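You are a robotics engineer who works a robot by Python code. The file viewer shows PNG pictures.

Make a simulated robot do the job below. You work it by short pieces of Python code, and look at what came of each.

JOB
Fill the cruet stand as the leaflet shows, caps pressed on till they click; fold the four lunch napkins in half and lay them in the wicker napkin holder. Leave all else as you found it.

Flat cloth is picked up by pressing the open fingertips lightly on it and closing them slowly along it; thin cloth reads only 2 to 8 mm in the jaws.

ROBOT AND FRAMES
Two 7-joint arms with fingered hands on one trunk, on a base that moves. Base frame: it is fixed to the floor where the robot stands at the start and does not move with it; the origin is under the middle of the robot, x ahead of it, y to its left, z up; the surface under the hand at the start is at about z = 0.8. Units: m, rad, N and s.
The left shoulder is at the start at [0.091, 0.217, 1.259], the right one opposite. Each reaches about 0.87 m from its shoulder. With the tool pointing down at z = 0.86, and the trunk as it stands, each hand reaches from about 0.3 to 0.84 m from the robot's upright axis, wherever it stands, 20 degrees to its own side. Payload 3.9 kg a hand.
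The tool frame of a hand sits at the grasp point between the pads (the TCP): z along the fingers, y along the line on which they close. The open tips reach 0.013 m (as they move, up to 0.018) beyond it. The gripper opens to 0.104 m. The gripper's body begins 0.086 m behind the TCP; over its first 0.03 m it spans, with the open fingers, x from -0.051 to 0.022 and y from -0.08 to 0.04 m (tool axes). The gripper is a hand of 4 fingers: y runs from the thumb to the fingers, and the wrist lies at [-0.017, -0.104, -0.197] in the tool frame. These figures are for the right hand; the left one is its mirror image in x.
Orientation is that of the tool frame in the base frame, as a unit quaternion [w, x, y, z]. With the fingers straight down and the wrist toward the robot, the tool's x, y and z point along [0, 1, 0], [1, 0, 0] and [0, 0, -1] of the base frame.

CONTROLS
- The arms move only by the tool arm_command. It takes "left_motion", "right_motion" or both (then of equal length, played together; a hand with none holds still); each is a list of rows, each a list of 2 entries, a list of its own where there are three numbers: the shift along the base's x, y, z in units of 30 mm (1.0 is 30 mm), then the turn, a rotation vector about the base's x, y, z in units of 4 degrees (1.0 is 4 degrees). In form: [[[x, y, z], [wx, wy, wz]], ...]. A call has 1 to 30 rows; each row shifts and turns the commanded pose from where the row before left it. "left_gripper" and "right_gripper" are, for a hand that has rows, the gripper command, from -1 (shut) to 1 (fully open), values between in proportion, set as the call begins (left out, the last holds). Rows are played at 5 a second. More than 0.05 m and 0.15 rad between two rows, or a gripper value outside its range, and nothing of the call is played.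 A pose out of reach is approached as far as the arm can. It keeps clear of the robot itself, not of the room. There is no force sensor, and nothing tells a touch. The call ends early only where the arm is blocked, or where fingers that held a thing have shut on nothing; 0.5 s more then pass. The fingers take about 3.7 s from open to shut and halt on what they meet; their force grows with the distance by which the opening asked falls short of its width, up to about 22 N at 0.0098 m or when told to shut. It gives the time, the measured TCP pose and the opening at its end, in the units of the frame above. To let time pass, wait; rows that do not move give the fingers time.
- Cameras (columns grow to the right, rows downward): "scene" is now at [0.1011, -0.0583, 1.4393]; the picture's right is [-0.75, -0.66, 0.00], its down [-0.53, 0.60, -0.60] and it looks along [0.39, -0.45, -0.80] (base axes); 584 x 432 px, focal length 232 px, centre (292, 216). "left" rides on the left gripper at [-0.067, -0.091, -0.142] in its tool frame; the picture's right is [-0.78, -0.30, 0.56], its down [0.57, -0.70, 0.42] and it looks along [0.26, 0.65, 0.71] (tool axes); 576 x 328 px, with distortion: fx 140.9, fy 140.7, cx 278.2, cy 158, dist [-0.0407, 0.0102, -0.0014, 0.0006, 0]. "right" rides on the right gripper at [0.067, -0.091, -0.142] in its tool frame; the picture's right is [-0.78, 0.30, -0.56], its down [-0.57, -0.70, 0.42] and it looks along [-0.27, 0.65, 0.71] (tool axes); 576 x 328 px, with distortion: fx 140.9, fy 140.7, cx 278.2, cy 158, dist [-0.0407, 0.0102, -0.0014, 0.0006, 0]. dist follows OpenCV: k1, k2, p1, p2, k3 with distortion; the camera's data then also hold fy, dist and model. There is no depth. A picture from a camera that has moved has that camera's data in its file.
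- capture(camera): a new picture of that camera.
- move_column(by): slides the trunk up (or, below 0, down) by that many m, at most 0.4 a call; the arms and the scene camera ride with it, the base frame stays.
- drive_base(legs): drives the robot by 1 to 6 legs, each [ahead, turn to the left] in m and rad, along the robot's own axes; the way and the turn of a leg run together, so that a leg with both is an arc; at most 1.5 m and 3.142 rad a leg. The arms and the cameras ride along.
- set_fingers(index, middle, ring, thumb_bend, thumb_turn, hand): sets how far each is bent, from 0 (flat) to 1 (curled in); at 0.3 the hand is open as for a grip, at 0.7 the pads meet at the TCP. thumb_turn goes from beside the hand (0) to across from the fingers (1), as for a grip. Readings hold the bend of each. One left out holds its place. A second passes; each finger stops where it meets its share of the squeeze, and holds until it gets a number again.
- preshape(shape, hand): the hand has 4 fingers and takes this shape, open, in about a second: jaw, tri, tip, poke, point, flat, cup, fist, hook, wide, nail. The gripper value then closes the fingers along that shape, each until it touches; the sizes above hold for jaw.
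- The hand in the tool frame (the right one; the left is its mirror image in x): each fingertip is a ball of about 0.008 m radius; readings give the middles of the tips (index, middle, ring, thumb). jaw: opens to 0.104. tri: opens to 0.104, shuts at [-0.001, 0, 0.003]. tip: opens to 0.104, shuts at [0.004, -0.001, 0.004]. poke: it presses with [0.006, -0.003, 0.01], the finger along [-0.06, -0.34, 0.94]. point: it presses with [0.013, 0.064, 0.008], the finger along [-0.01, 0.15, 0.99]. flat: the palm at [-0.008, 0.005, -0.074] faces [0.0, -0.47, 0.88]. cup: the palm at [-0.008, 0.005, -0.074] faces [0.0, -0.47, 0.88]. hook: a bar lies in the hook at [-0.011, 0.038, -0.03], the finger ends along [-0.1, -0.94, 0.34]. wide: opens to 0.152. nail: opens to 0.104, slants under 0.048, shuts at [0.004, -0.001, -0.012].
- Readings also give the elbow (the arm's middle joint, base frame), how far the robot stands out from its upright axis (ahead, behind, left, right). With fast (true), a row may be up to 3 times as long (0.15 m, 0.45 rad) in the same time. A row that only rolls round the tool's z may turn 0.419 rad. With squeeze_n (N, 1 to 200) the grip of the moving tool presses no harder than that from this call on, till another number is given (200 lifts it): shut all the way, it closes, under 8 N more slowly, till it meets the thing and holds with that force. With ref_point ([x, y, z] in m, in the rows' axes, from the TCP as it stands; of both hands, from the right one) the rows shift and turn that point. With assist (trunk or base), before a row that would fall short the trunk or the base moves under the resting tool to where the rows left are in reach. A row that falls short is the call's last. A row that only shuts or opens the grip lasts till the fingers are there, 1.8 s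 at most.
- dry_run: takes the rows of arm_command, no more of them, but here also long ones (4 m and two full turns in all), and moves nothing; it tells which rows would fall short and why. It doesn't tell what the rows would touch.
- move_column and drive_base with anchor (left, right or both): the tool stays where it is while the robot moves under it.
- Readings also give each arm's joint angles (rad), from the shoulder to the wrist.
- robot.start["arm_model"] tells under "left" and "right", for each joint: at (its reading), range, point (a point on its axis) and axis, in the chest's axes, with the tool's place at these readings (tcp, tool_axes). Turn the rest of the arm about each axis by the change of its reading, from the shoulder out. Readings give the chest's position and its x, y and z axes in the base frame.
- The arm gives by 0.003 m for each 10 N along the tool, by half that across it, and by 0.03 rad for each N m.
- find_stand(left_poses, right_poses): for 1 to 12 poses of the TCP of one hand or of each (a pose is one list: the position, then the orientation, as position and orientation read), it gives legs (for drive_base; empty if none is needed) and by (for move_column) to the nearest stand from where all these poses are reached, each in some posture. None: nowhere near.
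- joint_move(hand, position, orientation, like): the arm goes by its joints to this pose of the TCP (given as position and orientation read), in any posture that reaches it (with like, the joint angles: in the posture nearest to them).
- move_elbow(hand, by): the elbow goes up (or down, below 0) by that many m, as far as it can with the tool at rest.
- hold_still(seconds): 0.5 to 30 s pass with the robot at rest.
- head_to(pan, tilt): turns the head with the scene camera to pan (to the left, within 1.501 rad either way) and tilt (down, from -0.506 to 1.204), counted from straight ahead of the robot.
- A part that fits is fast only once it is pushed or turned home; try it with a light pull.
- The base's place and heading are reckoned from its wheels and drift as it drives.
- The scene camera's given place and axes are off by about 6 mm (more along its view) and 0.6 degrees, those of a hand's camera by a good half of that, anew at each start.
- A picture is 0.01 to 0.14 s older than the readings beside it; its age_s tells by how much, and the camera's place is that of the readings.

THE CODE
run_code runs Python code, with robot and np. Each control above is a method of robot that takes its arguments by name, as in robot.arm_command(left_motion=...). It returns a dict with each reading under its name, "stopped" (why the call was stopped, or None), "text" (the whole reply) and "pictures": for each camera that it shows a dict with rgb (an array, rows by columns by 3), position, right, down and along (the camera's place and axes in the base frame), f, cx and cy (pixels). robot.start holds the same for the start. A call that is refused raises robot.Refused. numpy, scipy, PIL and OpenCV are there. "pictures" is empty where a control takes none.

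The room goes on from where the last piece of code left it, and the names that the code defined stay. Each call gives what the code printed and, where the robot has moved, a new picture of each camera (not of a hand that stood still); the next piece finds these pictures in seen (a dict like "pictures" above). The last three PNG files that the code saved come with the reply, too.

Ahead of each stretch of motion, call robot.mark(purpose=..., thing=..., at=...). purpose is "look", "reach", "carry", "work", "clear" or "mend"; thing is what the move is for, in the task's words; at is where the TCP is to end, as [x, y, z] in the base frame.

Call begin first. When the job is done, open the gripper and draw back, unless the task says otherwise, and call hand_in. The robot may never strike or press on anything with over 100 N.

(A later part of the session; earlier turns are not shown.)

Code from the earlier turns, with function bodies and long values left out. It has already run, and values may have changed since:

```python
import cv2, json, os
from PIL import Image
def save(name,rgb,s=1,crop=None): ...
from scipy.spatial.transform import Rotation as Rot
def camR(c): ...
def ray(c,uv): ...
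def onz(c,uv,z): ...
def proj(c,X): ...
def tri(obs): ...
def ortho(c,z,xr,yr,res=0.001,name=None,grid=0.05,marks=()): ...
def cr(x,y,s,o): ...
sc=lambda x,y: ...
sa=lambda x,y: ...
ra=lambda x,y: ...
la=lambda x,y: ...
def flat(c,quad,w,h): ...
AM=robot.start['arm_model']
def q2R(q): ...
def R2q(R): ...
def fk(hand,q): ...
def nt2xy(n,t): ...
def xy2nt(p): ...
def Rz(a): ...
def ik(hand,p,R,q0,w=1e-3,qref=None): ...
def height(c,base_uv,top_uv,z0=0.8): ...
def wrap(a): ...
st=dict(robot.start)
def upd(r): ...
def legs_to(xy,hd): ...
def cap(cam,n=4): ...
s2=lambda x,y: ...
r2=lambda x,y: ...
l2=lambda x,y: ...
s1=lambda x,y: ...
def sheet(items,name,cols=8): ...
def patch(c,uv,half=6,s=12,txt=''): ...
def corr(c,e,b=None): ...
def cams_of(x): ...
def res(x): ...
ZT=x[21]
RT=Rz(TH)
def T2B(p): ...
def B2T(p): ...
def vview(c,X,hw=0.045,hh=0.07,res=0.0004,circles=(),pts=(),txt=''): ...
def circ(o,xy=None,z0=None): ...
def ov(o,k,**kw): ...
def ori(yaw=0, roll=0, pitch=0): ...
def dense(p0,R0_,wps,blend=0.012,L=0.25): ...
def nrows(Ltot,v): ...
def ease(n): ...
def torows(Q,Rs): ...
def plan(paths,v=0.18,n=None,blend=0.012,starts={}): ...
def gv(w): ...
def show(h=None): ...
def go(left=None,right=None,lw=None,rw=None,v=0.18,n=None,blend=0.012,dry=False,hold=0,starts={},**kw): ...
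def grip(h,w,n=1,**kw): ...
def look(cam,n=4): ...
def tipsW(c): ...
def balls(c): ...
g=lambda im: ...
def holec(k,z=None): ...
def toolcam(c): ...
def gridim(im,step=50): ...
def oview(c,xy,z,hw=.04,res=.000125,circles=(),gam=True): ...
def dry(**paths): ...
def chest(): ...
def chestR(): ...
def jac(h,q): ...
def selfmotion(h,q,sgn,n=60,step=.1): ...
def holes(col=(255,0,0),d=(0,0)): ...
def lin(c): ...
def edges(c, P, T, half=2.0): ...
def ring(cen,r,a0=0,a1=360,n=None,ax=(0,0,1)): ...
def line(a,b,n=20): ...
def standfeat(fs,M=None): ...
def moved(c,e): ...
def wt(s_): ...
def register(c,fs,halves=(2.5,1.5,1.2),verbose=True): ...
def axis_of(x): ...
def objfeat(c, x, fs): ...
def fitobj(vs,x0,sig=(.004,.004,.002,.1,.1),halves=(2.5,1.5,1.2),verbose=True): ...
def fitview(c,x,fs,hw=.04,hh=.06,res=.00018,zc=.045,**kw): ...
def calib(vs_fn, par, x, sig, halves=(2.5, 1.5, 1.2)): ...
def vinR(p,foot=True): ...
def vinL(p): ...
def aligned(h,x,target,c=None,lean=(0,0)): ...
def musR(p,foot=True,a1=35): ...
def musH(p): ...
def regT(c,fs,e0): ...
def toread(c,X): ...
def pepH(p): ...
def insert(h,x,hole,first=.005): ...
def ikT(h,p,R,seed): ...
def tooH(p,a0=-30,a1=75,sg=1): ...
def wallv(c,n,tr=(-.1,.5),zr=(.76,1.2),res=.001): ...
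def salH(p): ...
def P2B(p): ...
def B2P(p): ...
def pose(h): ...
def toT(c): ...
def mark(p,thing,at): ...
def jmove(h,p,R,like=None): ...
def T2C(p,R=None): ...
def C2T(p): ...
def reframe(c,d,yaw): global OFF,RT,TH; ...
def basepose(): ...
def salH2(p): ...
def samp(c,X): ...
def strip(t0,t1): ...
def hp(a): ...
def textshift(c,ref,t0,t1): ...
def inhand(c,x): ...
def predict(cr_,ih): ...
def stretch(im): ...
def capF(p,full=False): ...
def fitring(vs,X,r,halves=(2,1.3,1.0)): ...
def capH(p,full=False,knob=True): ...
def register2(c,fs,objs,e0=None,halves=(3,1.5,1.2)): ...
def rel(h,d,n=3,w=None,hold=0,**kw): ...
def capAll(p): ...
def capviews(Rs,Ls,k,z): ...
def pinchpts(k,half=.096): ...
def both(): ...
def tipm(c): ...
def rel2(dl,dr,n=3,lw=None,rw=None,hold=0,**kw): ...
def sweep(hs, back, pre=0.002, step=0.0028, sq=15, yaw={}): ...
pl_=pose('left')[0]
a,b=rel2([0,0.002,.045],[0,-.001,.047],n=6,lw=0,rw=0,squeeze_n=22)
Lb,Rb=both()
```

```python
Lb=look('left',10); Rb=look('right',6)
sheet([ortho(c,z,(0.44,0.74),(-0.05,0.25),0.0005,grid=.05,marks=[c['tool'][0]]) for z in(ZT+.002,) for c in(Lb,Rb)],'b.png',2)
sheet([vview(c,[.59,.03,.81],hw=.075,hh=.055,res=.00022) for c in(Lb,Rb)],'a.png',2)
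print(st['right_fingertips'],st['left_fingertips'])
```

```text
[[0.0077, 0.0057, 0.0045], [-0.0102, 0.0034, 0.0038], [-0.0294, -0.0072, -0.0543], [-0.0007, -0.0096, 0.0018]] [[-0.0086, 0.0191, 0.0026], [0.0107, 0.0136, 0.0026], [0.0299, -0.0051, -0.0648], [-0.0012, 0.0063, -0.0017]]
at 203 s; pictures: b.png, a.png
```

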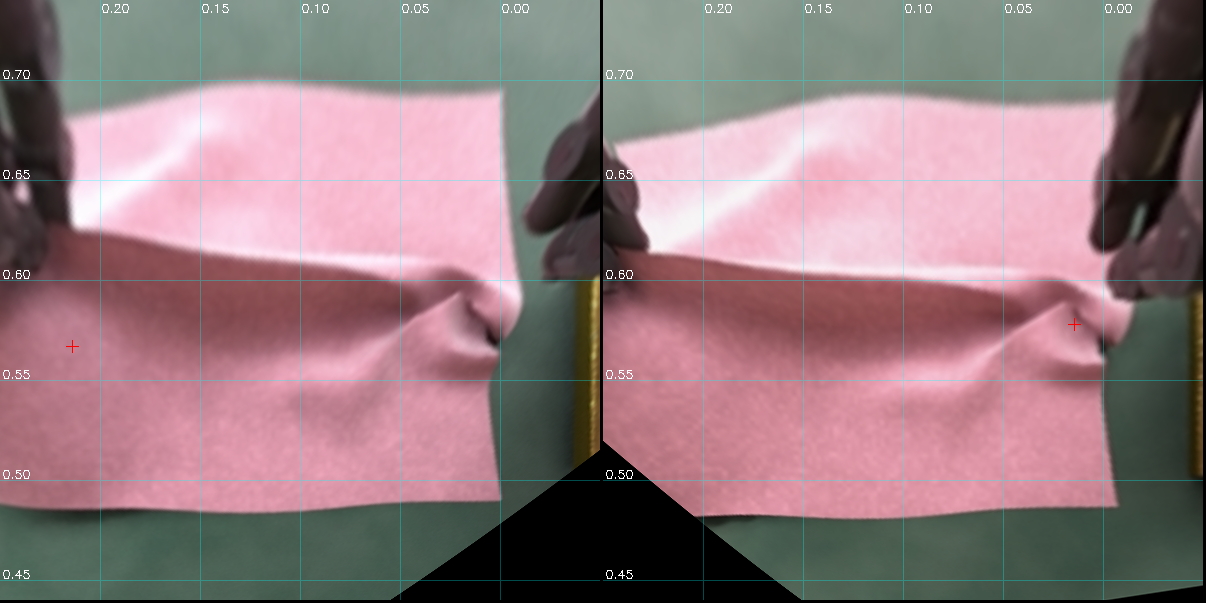

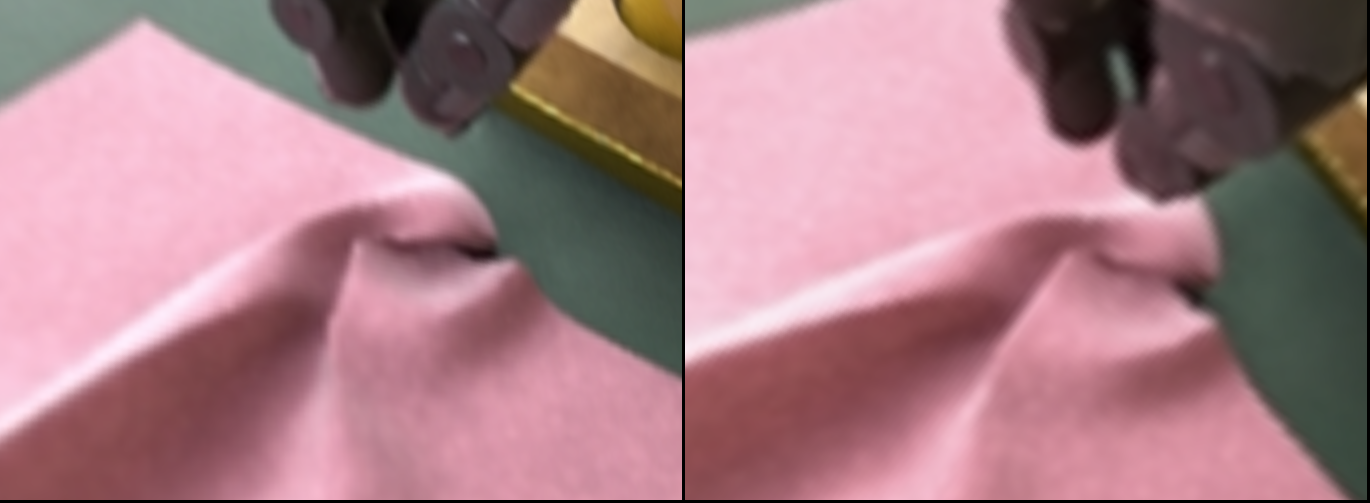

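```python
tr=np.array([.581,.027])
mark('mend','pink napkin',[*tr,.811])
go(right=[([*tr,.85],ori(4))],rw=.052,n=3,hold=3)
go(right=[([*tr,.8112],ori(4))],v=.06); czr=.8112; print('held up',pose('right')[0][2]-czr)
Lb=look('left',8)
p=rel('right',[0,0,0],n=1,w=.03,squeeze_n=22); print(p,st['right_width'],st['right_fingertips'])
Lc=look('left',8)
sheet([vview(c,[.59,.03,.815],hw=.06,hh=.04,res=.00018) for c in(Lb,Lc)],'a.png',2)
```

```text
right t 203.9 pos [0.5816 0.0269 0.8505] rot [-0.1  0.1  3.9] w 0.0504 q [1.24, -0.04, -1.67, 1.39, 0.55, -1.35, 1.84]
right t 205.4 pos [0.5806 0.0269 0.8116] rot [-0.1  0.1  3.9] w 0.0504 q [1.18, -0.08, -1.73, 1.29, 0.5, -1.28, 1.86]
held up 0.00039999999999995595
[0.58092676 0.02653471 0.8114    ] 0.0296 [[0.0087, 0.022, 0.004], [-0.011, 0.0215, 0.0041], [-0.0294, -0.0072, -0.0543], [0.0, -0.022, 0.0016]]
at 207 s; pictures: scene, right, a.png
```

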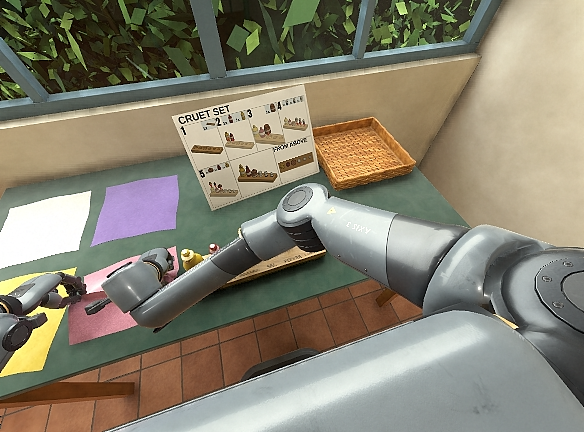

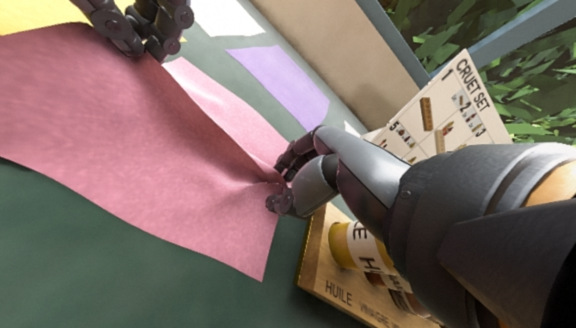

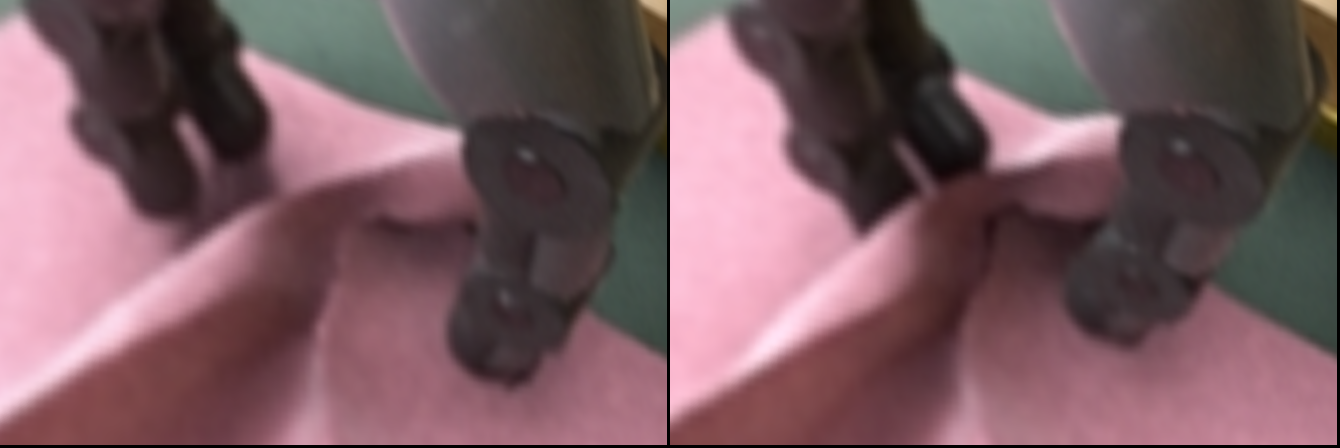

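```python
grip('right',0,n=2,squeeze_n=22); show('right')
Lb=look('left',8)
if st['right_width']>0.0015:
    a=pose('left')[0]; b=rel('right',[0,0,a[2]-.005-pose('right')[0][2]],n=5); print(b,st['right_width'],st['right_fingertips'],st['left_width'])
Lc=look('left',8); b=pose('right')[0]
sheet([vview(Lb,[.59,.03,.815],hw=.06,hh=.04,res=.00018),vview(Lc,b-[0,0,.01],hw=.06,hh=.04,res=.00018)],'a.png',2)
```

```text
right t 209.2 w 0.0 [[0.0068, 0.004, 0.0043], [-0.0108, 0.0029, 0.0037], [-0.0303, -0.0074, -0.0605], [0.0, -0.0109, 0.0029]]
right t 209.2 pos [0.5813 0.0268 0.8126] rot [-0.2 -0.   3.9] w 0.0 q [1.18, -0.08, -1.73, 1.29, 0.5, -1.29, 1.86]
at 209 s; pictures: scene, right, a.png
```

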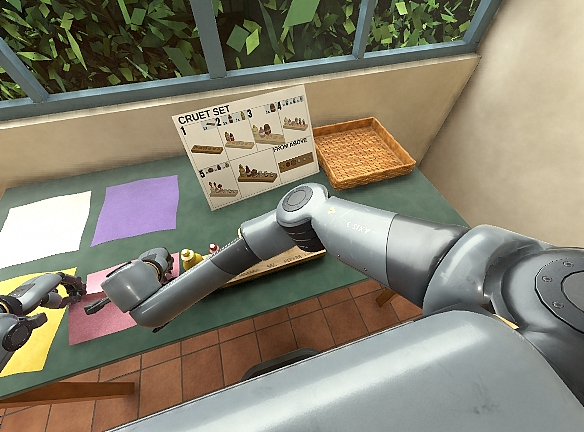

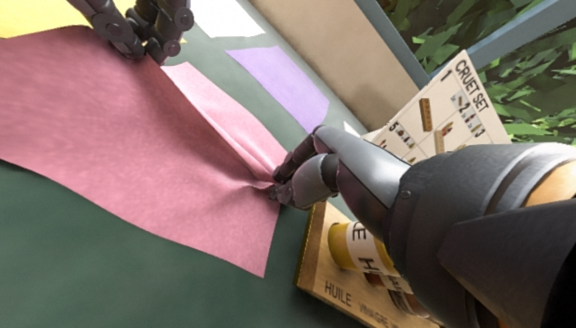

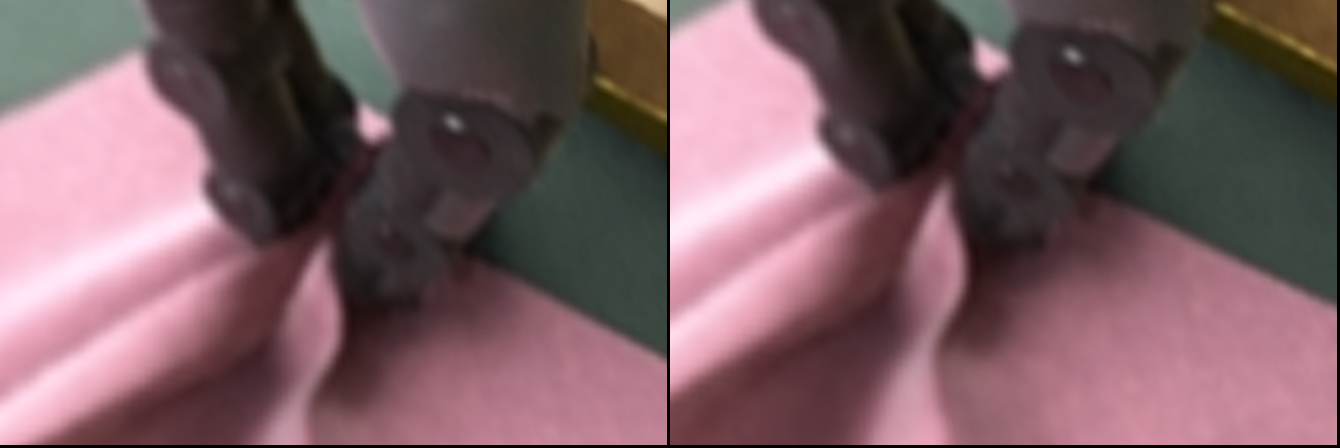

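```python
a=pose('left')[0]; b=rel('right',[0,-.002,a[2]-.005-pose('right')[0][2]],n=6); print(b,st['right_width'],st['right_fingertips'],st['left_width'])
Lc=look('left',8); Rc=look('right',6)
sheet([g(vview(Lc,b-[0,0,.02],hw=.08,hh=.06,res=.00025)),g(vview(Rc,a-[0,0,.02],hw=.08,hh=.06,res=.00025))],'a.png',2)
```

```text
[0.58031583 0.02525927 0.8536    ] 0.0 [[0.0068, 0.004, 0.0043], [-0.0108, 0.0029, 0.0037], [-0.0305, -0.0052, -0.0653], [-0.0009, -0.0115, 0.0026]] 0.0072
at 211 s; pictures: scene, right, a.png
```

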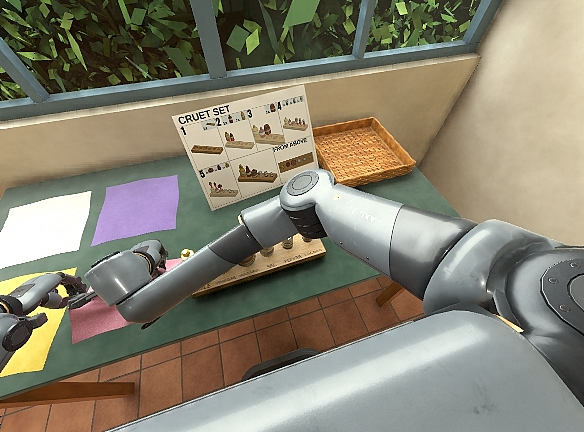

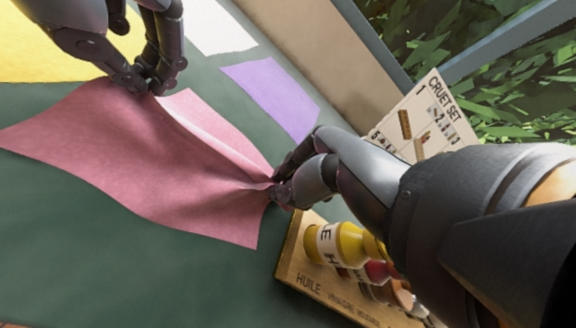

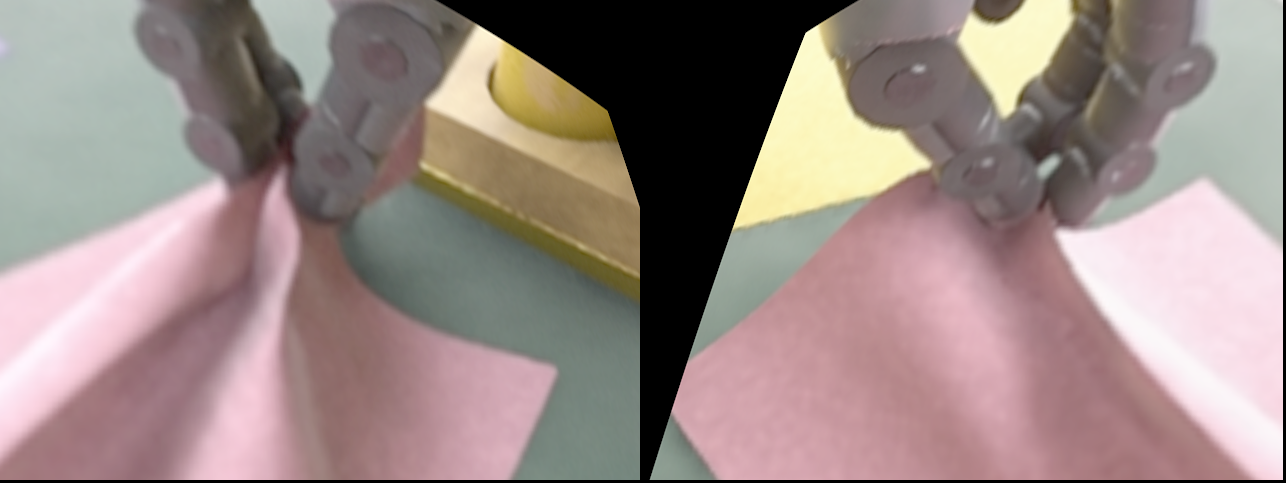

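```python
a,b=pose('left')[0],pose('right')[0]
go(left=[([.567,.218,.99],ori(-4))],right=[([.580,.023,.985],ori(4))],v=.12)
Lc=look('left',8); Rc=look('right',6); Sc=look('scene')
save('a.png',np.hstack([Lc['rgb'][:,220:576],Rc['rgb'][:,0:356]]),2)
```

```text
left t 212.9 pos [0.5669 0.2168 0.9909] rot [-0.  -0.4 -4.1] w 0.0072 q [-0.55, 1.07, 0.42, 2.33, 0.98, -1.11, 0.34]
right t 212.9 pos [0.5803 0.0233 0.9855] rot [-0.1 -0.1  3.9] w 0.0 q [1.39, 0.07, -1.43, 1.64, 0.69, -1.59, 1.75]
at 214 s; pictures: scene, right, left, a.png
```

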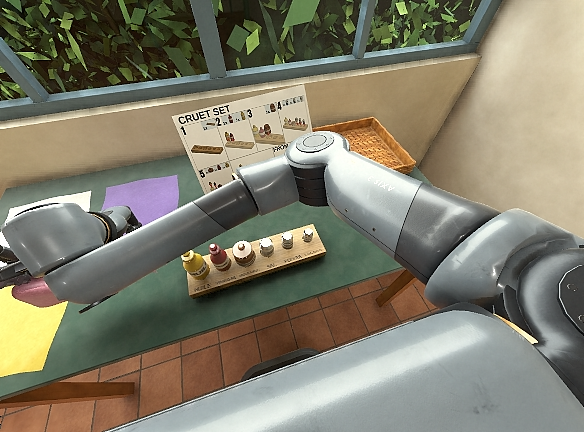

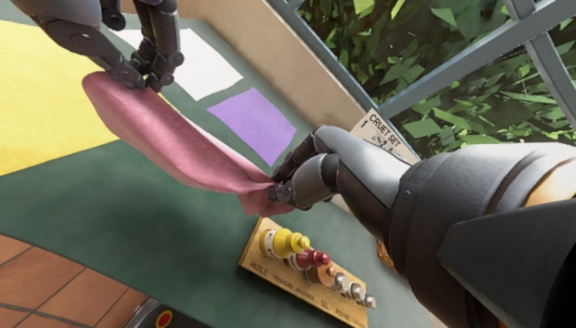

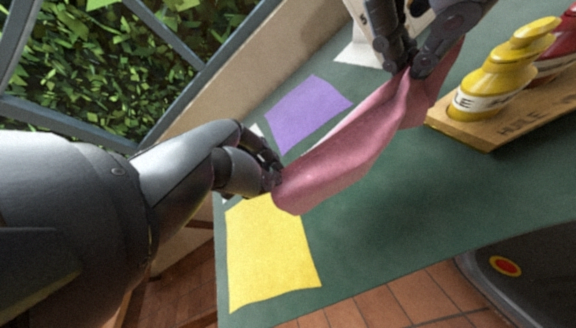

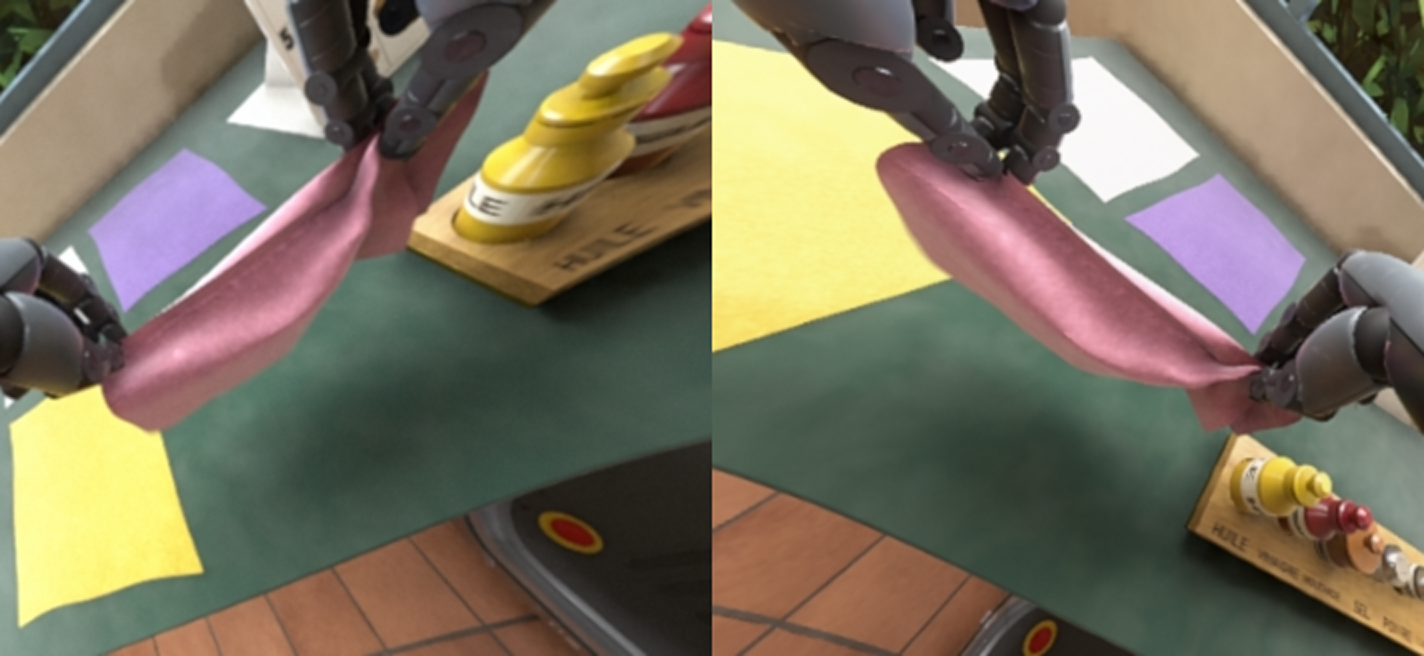

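```python
import inspect
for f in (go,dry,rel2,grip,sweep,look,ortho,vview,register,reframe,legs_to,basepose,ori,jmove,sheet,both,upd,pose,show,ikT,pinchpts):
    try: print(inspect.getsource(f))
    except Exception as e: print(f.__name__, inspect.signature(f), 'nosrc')
show()
cs=look('scene',3); cl=look('left',3); cr=look('right',3)
print(type(cs), cs.keys() if hasattr(cs,'keys') else '')
```

```text
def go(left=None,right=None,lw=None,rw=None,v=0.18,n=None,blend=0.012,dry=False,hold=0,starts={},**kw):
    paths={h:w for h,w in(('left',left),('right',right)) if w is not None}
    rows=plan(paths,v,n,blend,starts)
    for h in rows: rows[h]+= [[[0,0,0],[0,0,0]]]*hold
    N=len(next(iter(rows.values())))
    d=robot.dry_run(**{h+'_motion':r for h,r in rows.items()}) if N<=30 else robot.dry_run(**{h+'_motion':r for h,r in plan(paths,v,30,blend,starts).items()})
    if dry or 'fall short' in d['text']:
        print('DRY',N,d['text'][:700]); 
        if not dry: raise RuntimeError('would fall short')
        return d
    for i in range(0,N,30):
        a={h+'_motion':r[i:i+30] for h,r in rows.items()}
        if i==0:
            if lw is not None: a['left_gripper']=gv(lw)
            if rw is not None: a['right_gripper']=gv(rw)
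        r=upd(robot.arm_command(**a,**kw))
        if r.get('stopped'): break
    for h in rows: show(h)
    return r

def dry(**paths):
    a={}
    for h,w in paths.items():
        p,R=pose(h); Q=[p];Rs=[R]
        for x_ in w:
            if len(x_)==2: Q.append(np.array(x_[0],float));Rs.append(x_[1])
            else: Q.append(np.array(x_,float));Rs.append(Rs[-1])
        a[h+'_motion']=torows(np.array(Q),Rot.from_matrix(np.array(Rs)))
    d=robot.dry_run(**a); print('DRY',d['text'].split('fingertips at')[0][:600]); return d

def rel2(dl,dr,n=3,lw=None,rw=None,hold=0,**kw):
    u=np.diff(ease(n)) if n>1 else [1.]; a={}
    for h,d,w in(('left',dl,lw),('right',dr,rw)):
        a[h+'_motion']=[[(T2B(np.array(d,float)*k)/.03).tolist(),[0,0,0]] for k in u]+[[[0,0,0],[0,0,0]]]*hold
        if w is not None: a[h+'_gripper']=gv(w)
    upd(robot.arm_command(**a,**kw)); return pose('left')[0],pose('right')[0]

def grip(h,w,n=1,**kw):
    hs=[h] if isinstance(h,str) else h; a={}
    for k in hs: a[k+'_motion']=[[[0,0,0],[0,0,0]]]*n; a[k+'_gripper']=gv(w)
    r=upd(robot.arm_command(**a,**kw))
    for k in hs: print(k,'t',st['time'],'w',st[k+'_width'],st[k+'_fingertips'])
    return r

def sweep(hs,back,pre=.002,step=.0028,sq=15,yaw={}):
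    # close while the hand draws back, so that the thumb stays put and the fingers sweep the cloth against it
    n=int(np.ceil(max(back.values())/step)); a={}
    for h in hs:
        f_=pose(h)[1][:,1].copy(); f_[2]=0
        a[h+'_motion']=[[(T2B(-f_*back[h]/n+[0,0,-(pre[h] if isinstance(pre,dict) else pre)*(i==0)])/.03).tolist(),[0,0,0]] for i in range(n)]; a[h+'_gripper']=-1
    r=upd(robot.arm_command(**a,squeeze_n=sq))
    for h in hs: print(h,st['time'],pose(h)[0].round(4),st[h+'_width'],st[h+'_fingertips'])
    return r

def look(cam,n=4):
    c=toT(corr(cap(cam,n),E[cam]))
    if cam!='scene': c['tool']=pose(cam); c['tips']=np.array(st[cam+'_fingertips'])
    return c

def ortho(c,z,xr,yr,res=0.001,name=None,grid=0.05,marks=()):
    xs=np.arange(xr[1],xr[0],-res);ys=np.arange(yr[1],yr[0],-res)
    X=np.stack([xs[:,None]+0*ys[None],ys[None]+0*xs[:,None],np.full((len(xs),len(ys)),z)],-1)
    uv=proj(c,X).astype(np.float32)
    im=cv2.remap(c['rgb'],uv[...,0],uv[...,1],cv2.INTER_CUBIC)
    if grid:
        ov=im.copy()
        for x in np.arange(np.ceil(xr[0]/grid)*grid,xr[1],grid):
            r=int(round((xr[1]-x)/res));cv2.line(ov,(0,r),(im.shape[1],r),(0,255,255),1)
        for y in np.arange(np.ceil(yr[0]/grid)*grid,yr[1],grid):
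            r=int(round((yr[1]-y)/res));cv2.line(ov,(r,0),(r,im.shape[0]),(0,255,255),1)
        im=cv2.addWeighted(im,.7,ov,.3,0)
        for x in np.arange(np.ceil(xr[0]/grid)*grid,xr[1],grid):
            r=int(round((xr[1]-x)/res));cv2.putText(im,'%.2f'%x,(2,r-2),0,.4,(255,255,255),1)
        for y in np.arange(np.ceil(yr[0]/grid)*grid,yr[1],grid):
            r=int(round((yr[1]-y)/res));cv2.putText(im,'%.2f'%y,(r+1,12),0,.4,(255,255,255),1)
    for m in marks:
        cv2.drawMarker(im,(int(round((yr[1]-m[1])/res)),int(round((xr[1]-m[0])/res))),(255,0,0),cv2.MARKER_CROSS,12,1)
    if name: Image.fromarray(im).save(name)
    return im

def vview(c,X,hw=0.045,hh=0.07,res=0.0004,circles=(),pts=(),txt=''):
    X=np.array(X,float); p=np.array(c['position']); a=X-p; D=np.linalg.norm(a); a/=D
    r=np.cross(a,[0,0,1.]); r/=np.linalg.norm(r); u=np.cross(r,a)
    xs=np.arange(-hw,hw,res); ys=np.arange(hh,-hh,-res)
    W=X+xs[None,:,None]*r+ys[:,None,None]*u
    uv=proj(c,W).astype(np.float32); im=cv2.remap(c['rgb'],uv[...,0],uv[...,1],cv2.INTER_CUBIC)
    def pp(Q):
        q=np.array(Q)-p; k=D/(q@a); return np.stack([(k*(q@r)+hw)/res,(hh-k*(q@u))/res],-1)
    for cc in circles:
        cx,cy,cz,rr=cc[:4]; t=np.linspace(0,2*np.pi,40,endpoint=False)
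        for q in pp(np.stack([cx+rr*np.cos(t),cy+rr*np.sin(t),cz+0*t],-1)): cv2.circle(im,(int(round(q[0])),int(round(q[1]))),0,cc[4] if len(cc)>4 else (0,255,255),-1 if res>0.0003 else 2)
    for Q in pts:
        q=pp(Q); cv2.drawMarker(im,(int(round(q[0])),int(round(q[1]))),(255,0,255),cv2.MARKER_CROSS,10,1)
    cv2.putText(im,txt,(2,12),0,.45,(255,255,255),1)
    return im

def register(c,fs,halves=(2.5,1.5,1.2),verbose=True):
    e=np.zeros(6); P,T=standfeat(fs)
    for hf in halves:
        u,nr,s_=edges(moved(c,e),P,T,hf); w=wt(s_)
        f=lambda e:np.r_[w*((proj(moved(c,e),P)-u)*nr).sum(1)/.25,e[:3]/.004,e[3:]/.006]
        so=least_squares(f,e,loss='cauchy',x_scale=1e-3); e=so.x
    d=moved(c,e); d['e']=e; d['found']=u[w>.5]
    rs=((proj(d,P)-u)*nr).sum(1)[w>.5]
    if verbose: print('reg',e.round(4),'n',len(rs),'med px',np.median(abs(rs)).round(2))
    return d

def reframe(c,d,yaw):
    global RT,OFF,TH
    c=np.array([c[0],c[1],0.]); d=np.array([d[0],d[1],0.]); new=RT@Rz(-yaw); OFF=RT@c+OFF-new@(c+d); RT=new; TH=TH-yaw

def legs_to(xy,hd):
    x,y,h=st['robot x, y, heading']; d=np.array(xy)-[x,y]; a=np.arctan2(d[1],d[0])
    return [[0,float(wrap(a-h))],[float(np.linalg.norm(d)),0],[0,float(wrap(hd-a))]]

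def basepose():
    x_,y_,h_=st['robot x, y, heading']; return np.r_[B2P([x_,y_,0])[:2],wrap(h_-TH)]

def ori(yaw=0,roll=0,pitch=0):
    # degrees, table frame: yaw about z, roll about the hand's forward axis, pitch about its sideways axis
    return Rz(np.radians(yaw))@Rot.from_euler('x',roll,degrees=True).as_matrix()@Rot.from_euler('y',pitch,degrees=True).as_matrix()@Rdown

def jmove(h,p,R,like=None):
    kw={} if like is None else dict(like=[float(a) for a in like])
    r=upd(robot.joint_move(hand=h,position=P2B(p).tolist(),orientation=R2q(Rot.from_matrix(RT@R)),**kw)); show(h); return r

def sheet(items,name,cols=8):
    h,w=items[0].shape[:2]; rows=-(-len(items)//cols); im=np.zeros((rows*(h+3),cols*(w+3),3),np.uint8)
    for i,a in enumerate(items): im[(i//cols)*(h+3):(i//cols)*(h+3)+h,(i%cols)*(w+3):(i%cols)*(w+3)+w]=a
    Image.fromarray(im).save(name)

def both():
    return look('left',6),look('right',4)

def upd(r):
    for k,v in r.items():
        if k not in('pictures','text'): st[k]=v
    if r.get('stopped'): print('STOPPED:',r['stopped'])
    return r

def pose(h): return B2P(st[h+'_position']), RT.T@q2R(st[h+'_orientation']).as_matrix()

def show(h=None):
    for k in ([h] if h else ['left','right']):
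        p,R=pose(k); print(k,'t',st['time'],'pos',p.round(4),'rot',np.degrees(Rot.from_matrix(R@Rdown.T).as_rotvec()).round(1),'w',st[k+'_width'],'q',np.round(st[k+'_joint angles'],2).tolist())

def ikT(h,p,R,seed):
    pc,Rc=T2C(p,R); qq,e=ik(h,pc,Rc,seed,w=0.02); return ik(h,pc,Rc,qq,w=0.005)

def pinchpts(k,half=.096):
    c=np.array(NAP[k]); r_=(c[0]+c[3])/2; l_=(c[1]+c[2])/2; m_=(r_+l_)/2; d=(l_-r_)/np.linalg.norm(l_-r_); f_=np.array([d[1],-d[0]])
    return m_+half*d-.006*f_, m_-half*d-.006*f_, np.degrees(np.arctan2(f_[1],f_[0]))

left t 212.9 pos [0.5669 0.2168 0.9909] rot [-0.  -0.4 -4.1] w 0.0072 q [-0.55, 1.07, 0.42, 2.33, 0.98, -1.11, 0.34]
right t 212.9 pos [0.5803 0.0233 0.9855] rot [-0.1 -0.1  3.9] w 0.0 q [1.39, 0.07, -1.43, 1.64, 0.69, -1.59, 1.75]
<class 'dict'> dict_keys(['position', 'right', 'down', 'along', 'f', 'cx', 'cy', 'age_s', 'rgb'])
at 214 s; pictures: none, as the robot has not moved
```

```python
def up(im,k=2): return cv2.resize(im,None,fx=k,fy=k,interpolation=cv2.INTER_CUBIC)
Image.fromarray(up(cs['rgb'])).save('s.png'); Image.fromarray(up(cl['rgb'])).save('l.png'); Image.fromarray(up(cr['rgb'])).save('r.png')
print(basepose(), st.keys())
print(st['left_fingertips'],st['right_fingertips'])
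```

```text
[ 0.1215901  -0.1984675  -0.03830099] dict_keys(['stopped', 'text', 'time', 'left_position', 'left_orientation', 'left_width', 'left_shape', 'left_bend', 'left_fingertips', 'left_joint angles', 'left_elbow', 'right_position', 'right_orientation', 'right_width', 'right_shape', 'right_bend', 'right_fingertips', 'right_joint angles', 'right_elbow', 'trunk travel left (down, up)', 'robot x, y, heading', 'stands out', 'chest position', 'chest axes', 'head pan, tilt', 'pictures', 'arm_model', "left joints allow a turn about the tool's z of", "right joints allow a turn about the tool's z of", 'stopped in row 4 (left hand)', 'stopped in row 2 (left hand)'])
[[-0.0086, 0.0191, 0.0026], [0.0107, 0.0136, 0.0026], [0.0299, -0.0051, -0.0648], [-0.0012, 0.0063, -0.0017]] [[0.0068, 0.004, 0.0043], [-0.0108, 0.0029, 0.0037], [-0.0305, -0.0052, -0.0653], [-0.0004, -0.0108, 0.0028]]
at 214 s; pictures: s.png, l.png, r.png
```

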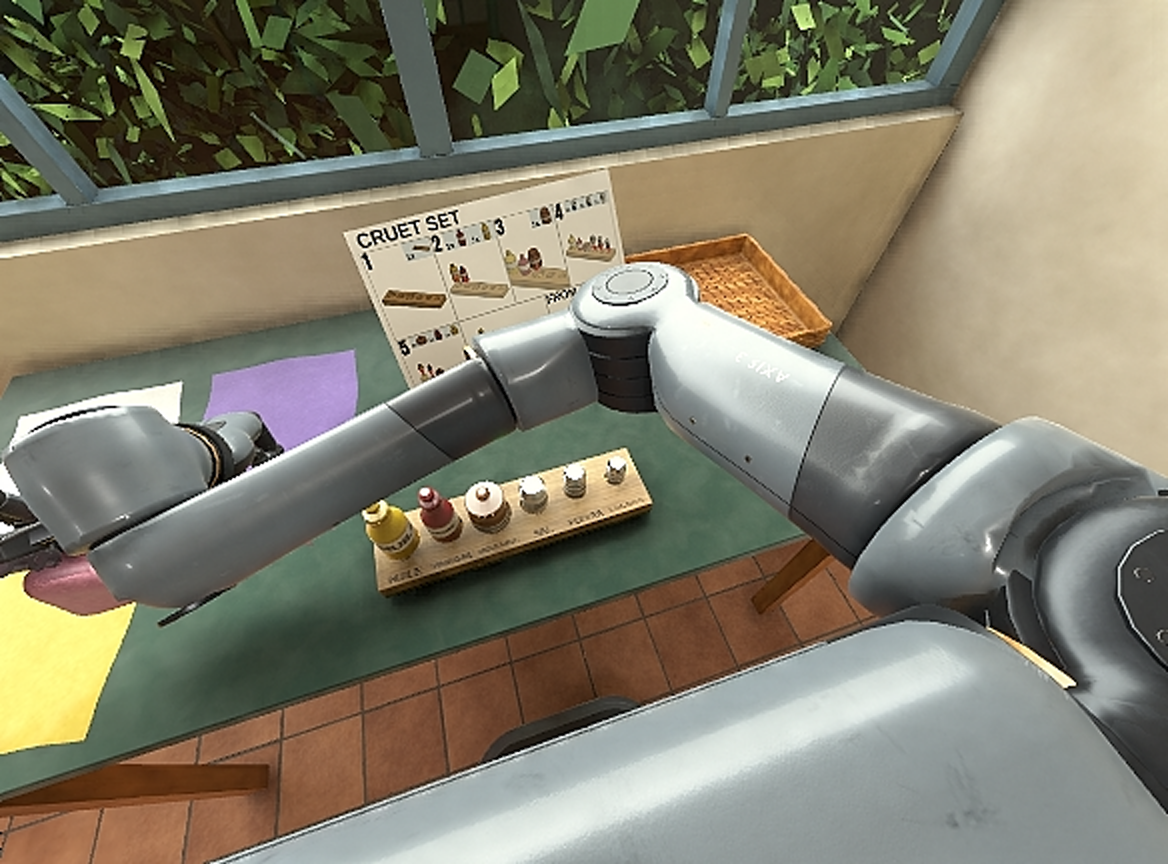

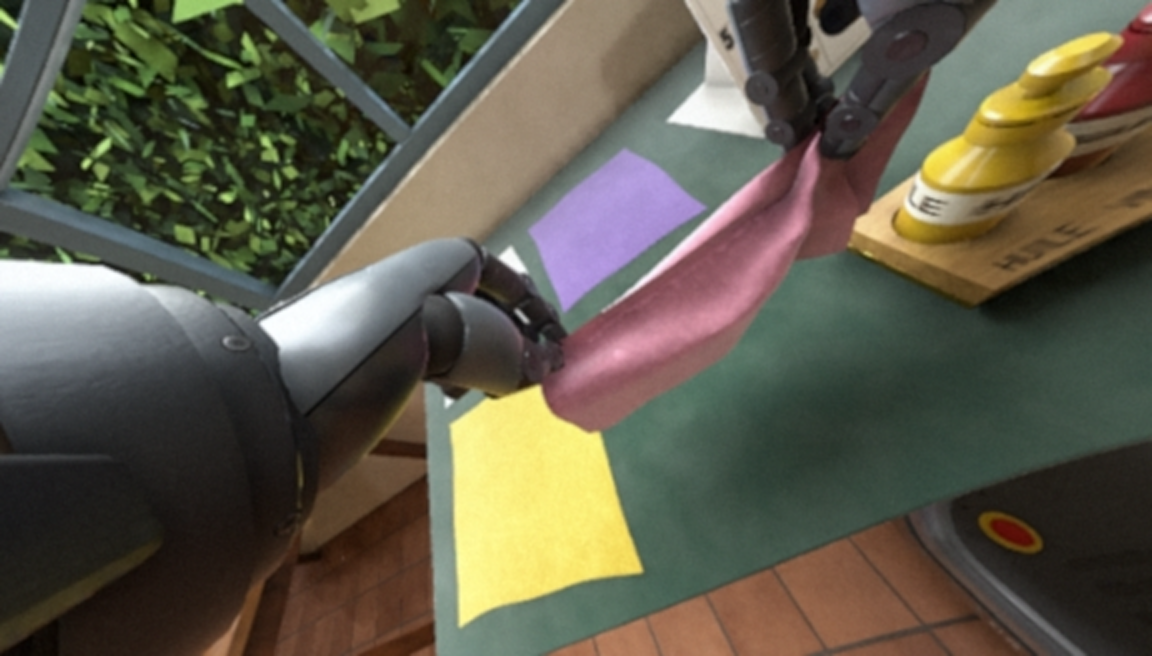

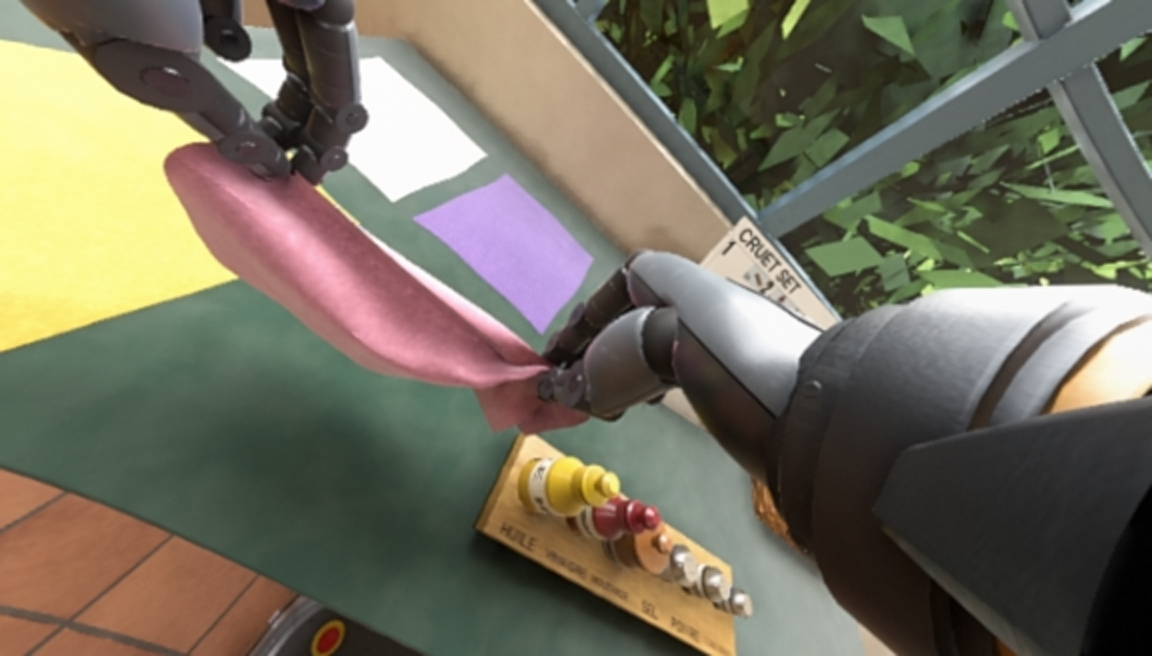

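```python
def barR(yaw,pitch=0): return Rz(np.radians(yaw))@Rot.from_euler('y',pitch,degrees=True).as_matrix()
def barnow():
    (pl,Rl),(pr,Rr)=pose('left'),pose('right'); d=pl-pr
    yaw=np.degrees(np.arctan2(-d[0],d[1])); zf=(Rl[:,2]+Rr[:,2])/2; f_=barR(yaw)[:,0]
    return (pl+pr)/2,yaw,-np.degrees(np.arctan2(zf@f_,-zf[2])),np.linalg.norm(d)
def barrows(wps,v=0.18,n=None,blend=0.02,spread=0):
    c0,y0,p0,L=barnow(); R0=barR(y0,p0)
    s,Q,sl=dense(c0,R0,[(np.array(w[0],float),barR(w[1],w[2])) for w in wps],blend)
    n=n or nrows(s[-1],v)
    while True:
        u=ease(n); ss=np.clip(u*s[-1],0,sl.times[-1]); C=np.stack([np.interp(ss,s,Q[:,k]) for k in range(3)],-1); RR=sl(ss); out={}; P={}
        for h,sg in(('left',1),('right',-1)):
            p,R=pose(h); o=R0.T@(p-c0); Ro=Rot.from_matrix(R0.T@R)
            X=C+RR.apply(o[None]+np.outer(u,[0,sg*spread/2,0])); out[h]=torows(X,RR*Ro); P[h]=(X,RR*Ro)
        if all(np.linalg.norm(r[0])*.03<.049 and np.linalg.norm(r[1])*np.radians(4)<.145 for rows in out.values() for r in rows): return out,P
        n+=1
def bar(wps,v=0.18,n=None,blend=0.02,spread=0,test=False,hold=0,**kw):
    rows,P=barrows(wps,v,n,blend,spread); N=len(rows['left'])
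    r30=rows if N<=30 else barrows(wps,v,30,blend,spread)[0]
    d=robot.dry_run(left_motion=r30['left'],right_motion=r30['right'])
    if test or 'fall short' in d['text']:
        print('DRY',N,d['text'][:1500])
        if not test: raise RuntimeError('would fall short')
        return d,P
    for h in rows: rows[h]+=[[[0,0,0],[0,0,0]]]*hold
    for i in range(0,N+hold,30):
        r=upd(robot.arm_command(left_motion=rows['left'][i:i+30],right_motion=rows['right'][i:i+30],**kw))
        if r.get('stopped'): break
    show(); print('bar',barnow()); return r
print(barnow())
def R2T(a,l,bp=None):
    bp=basepose() if bp is None else bp; return np.array([bp[0]+a*np.cos(bp[2])-l*np.sin(bp[2]),bp[1]+a*np.sin(bp[2])+l*np.cos(bp[2])])
cc=R2T(.53,-.06)
d,P=bar([((.585,.10,1.11),-3,-8),((*cc,1.12),10,-20)],test=True)
print({k:v for k,v in d.items() if k not in('text','pictures')})
print(B2P(st['left_elbow']),B2P(st['right_elbow']), st['stands out'])
```

```text
(array([0.57358535, 0.12005877, 0.9882    ]), np.float64(3.943594222027719), np.float64(-0.2504329914734467), np.float64(0.19399396897841956))
DRY 18 every row is in reach
left fingertips at the last pose, as now bent (base frame): [[0.552, -0.396, 1.125], [0.552, -0.376, 1.125], [0.518, -0.349, 1.183], [0.541, -0.385, 1.125]]
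right fingertips at the last pose, as now bent (base frame): [[0.512, -0.57, 1.114], [0.508, -0.588, 1.114], [0.474, -0.602, 1.176], [0.496, -0.575, 1.11]]
{'stopped': None, 'every row is in reach': '', 'left fingertips at the last pose, as now bent (base frame)': [[0.552, -0.396, 1.125], [0.552, -0.376, 1.125], [0.518, -0.349, 1.183], [0.541, -0.385, 1.125]], 'right fingertips at the last pose, as now bent (base frame)': [[0.512, -0.57, 1.114], [0.508, -0.588, 1.114], [0.474, -0.602, 1.176], [0.496, -0.575, 1.11]]}
[0.11761005 0.28264306 1.13      ] [ 0.47608533 -0.35242976  1.1848    ] [0.5, 0.24, 0.55, 0.29]
at 214 s; pictures: scene
```

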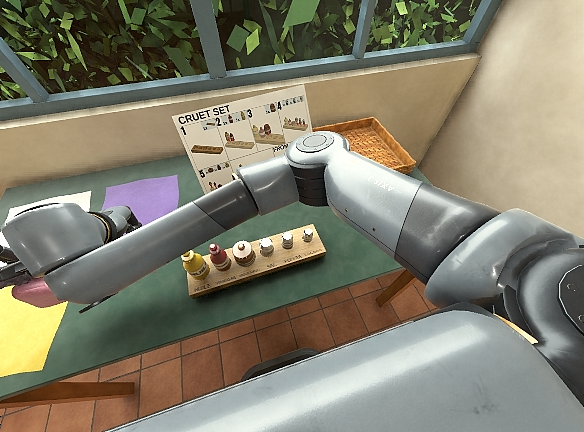

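```python
def virt(bp,dz=0):
    # chest pose (T frame) if the base stood at bp
    b0=basepose(); cp=B2P(st['chest position']); cR=RT.T@chestR(); D=Rz(bp[2]-b0[2])
    return np.r_[bp[:2],0]+D@(cp-np.r_[b0[:2],0])+[0,0,dz], D@cR
def track(h,X,Rs,q,bp=None,dz=0,every=3):
    cp,cR=virt(basepose() if bp is None else np.array(bp),dz); lo,hi=np.array(AM[h]['range']).T
    for i in range(len(X)):
        pc=cR.T@(X[i]-cp); Rc=cR.T@Rs[i].as_matrix()
        q,e=ik(h,pc,Rc,q,w=0.02); q,e=ik(h,pc,Rc,q,w=0.005)
        if i%every==0 or i==len(X)-1:
            pts=fk(h,q)[2]@cR.T+cp
            print(h[0],i,'tcp',X[i].round(3),'e%.3f'%e,'elb',pts[3].round(2),'wr',pts[5].round(2),'q',q.round(2),'mg%.2f'%min((q-lo).min(),(hi-q).min()))
    return q
qq={}
for h in('left','right'): qq[h]=track(h,*P[h],np.array(st[h+'_joint angles']))
print(np.array(AM['left']['range']).T,np.array(AM['right']['range']).T)
bpB=np.array([.30,-.42,np.radians(-20)])
def seq(h,bp,p0,R0,wps,q,n=9,dz=0):
    s,Q,sl=dense(p0,R0,wps,0); ss=np.linspace(0,s[-1]*.9999,n); X=np.stack([np.interp(ss,s,Q[:,k]) for k in range(3)],-1)
    return track(h,X,sl(ss),q,bp,dz,every=2)
def ride(p,R,bp):
    b0=basepose(); D=Rz(bp[2]-b0[2]); return np.r_[bp[:2],0]+D@(p-np.r_[b0[:2],0]),D@R
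for h,t_,y_ in(('left',-.63,-5.5),('right',-.825,2.5)):
    p0,R0=ride(P[h][0][-1],P[h][1][-1].as_matrix(),bpB)
    seq(h,bpB,p0,R0,[((.97,t_,.99),ori(y_,0,-20)),((.835,t_,.825),ori(y_,0,-15))],qq[h])
```

```text
l 0 tcp [0.567 0.217 0.991] e0.000 elb [0.12 0.28 1.13] wr [0.46 0.24 1.19] q [-0.55  1.07  0.42  2.33  0.98 -1.11  0.34] mg0.19
l 3 tcp [0.579 0.207 1.053] e0.000 elb [0.13 0.29 1.14] wr [0.46 0.24 1.24] q [-0.5   1.1   0.56  2.37  1.11 -1.17  0.3 ] mg0.15
l 6 tcp [0.593 0.162 1.113] e0.000 elb [0.16 0.3  1.15] wr [0.46 0.2  1.29] q [-0.41  1.18  0.59  2.45  1.14 -1.21  0.41] mg0.07
l 9 tcp [0.604 0.069 1.117] e0.059 elb [0.19 0.3  1.32] wr [0.47 0.1  1.29] q [-1.15  1.74  1.07  2.51  0.91 -0.82  1.1 ] mg0.00
l 12 tcp [ 0.614 -0.026  1.119] e0.081 elb [0.28 0.27 1.36] wr [ 0.47 -0.01  1.28] q [-1.15  2.1   1.11  2.51  0.73 -1.    1.56] mg0.00
l 15 tcp [ 0.624 -0.12   1.121] e0.000 elb [0.36 0.21 1.38] wr [ 0.46 -0.11  1.28] q [-1.14  2.48  1.2   2.45  0.72 -1.23  1.88] mg0.01
l 18 tcp [ 0.631 -0.183  1.123] e0.306 elb [0.38 0.19 1.39] wr [ 0.46 -0.14  1.28] q [-1.15  2.57  1.25  2.4   0.71 -1.21  1.95] mg0.00
r 0 tcp [0.58  0.023 0.985] e0.000 elb [ 0.48 -0.35  1.19] wr [ 0.48 -0.    1.18] q [ 1.39  0.07 -1.43  1.64  0.69 -1.59  1.75] mg0.42
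r 3 tcp [0.58  0.013 1.048] e0.000 elb [ 0.48 -0.35  1.21] wr [ 0.46 -0.    1.24] q [ 1.46  0.11 -1.34  1.73  0.7  -1.74  1.79] mg0.27
r 6 tcp [ 0.588 -0.032  1.108] e0.000 elb [ 0.49 -0.39  1.23] wr [ 0.45 -0.04  1.29] q [ 1.48  0.24 -1.26  1.9   0.7  -1.85  1.79] mg0.15
r 9 tcp [ 0.61  -0.125  1.11 ] e0.000 elb [ 0.48 -0.49  1.22] wr [ 0.47 -0.15  1.28] q [ 1.36  0.58 -1.25  2.18  0.62 -1.76  1.69] mg0.25
r 12 tcp [ 0.631 -0.219  1.113] e0.000 elb [ 0.43 -0.59  1.23] wr [ 0.48 -0.25  1.28] q [ 1.22  0.94 -1.19  2.37  0.55 -1.56  1.55] mg0.14
r 15 tcp [ 0.652 -0.312  1.115] e0.000 elb [ 0.35 -0.67  1.25] wr [ 0.5  -0.35  1.27] q [ 1.05  1.32 -1.09  2.46  0.54 -1.22  1.41] mg0.06
r 18 tcp [ 0.667 -0.374  1.117] e0.000 elb [ 0.29 -0.69  1.28] wr [ 0.51 -0.42  1.27] q [ 0.95  1.56 -1.04  2.44  0.56 -0.93  1.34] mg0.07
[[-1.15192 -0.40143 -2.56563  0.03491 -2.86234 -2.00713 -3.00197]
 [ 2.96706  2.56563  2.56563  2.51327  2.86234  2.00713  3.00197]] [[-1.15192 -0.40143 -2.56563  0.03491 -2.86234 -2.00713 -3.00197]
 [ 2.96706  2.56563  2.56563  2.51327  2.86234  2.00713  3.00197]]
l 0 tcp [ 0.79  -0.561  1.123] e0.306 elb [ 0.66 -0.13  1.39] wr [ 0.64 -0.47  1.28] q [-1.15  2.57  1.25  2.4   0.71 -1.21  1.95] mg0.00
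l 2 tcp [ 0.876 -0.594  1.059] e0.826 elb [ 0.67 -0.13  1.38] wr [ 0.73 -0.44  1.24] q [-1.15  2.57  1.02  2.2   0.52 -0.87  2.08] mg0.00
l 4 tcp [ 0.962 -0.627  0.996] e1.560 elb [ 0.67 -0.13  1.38] wr [ 0.78 -0.41  1.21] q [-1.15  2.57  0.88  2.04  0.38 -0.64  2.23] mg0.00
l 6 tcp [ 0.906 -0.63   0.912] e1.854 elb [ 0.67 -0.12  1.37] wr [ 0.75 -0.4   1.18] q [-1.15  2.57  0.77  2.14  0.29 -0.62  2.37] mg0.00
l 8 tcp [ 0.835 -0.63   0.825] e2.234 elb [ 0.67 -0.12  1.37] wr [ 0.71 -0.38  1.14] q [-1.15  2.57  0.67  2.24  0.19 -0.6   2.48] mg0.00
r 0 tcp [ 0.765 -0.754  1.117] e0.000 elb [ 0.31 -0.94  1.28] wr [ 0.6  -0.75  1.27] q [ 0.95  1.56 -1.04  2.44  0.56 -0.93  1.34] mg0.07
r 2 tcp [ 0.86  -0.787  1.059] e0.000 elb [ 0.37 -0.94  1.23] wr [ 0.69 -0.79  1.21] q [ 0.98  1.28 -1.15  2.03  0.53 -0.72  1.15] mg0.49
r 4 tcp [ 0.954 -0.82   1.   ] e0.000 elb [ 0.45 -0.9   1.2 ] wr [ 0.79 -0.84  1.15] q [ 1.09  0.99 -1.28  1.52  0.68 -0.46  0.89] mg1.00
r 6 tcp [ 0.909 -0.825  0.915] e0.000 elb [ 0.42 -0.91  1.16] wr [ 0.75 -0.85  1.07] q [ 0.87  1.   -1.23  1.54  0.49 -0.39  0.95] mg0.98
r 8 tcp [ 0.835 -0.825  0.825] e0.000 elb [ 0.36 -0.9   1.11] wr [ 0.68 -0.85  0.99] q [ 0.58  0.99 -1.12  1.58  0.24 -0.35  1.01] mg0.94
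at 214 s; pictures: none, as the robot has not moved
```

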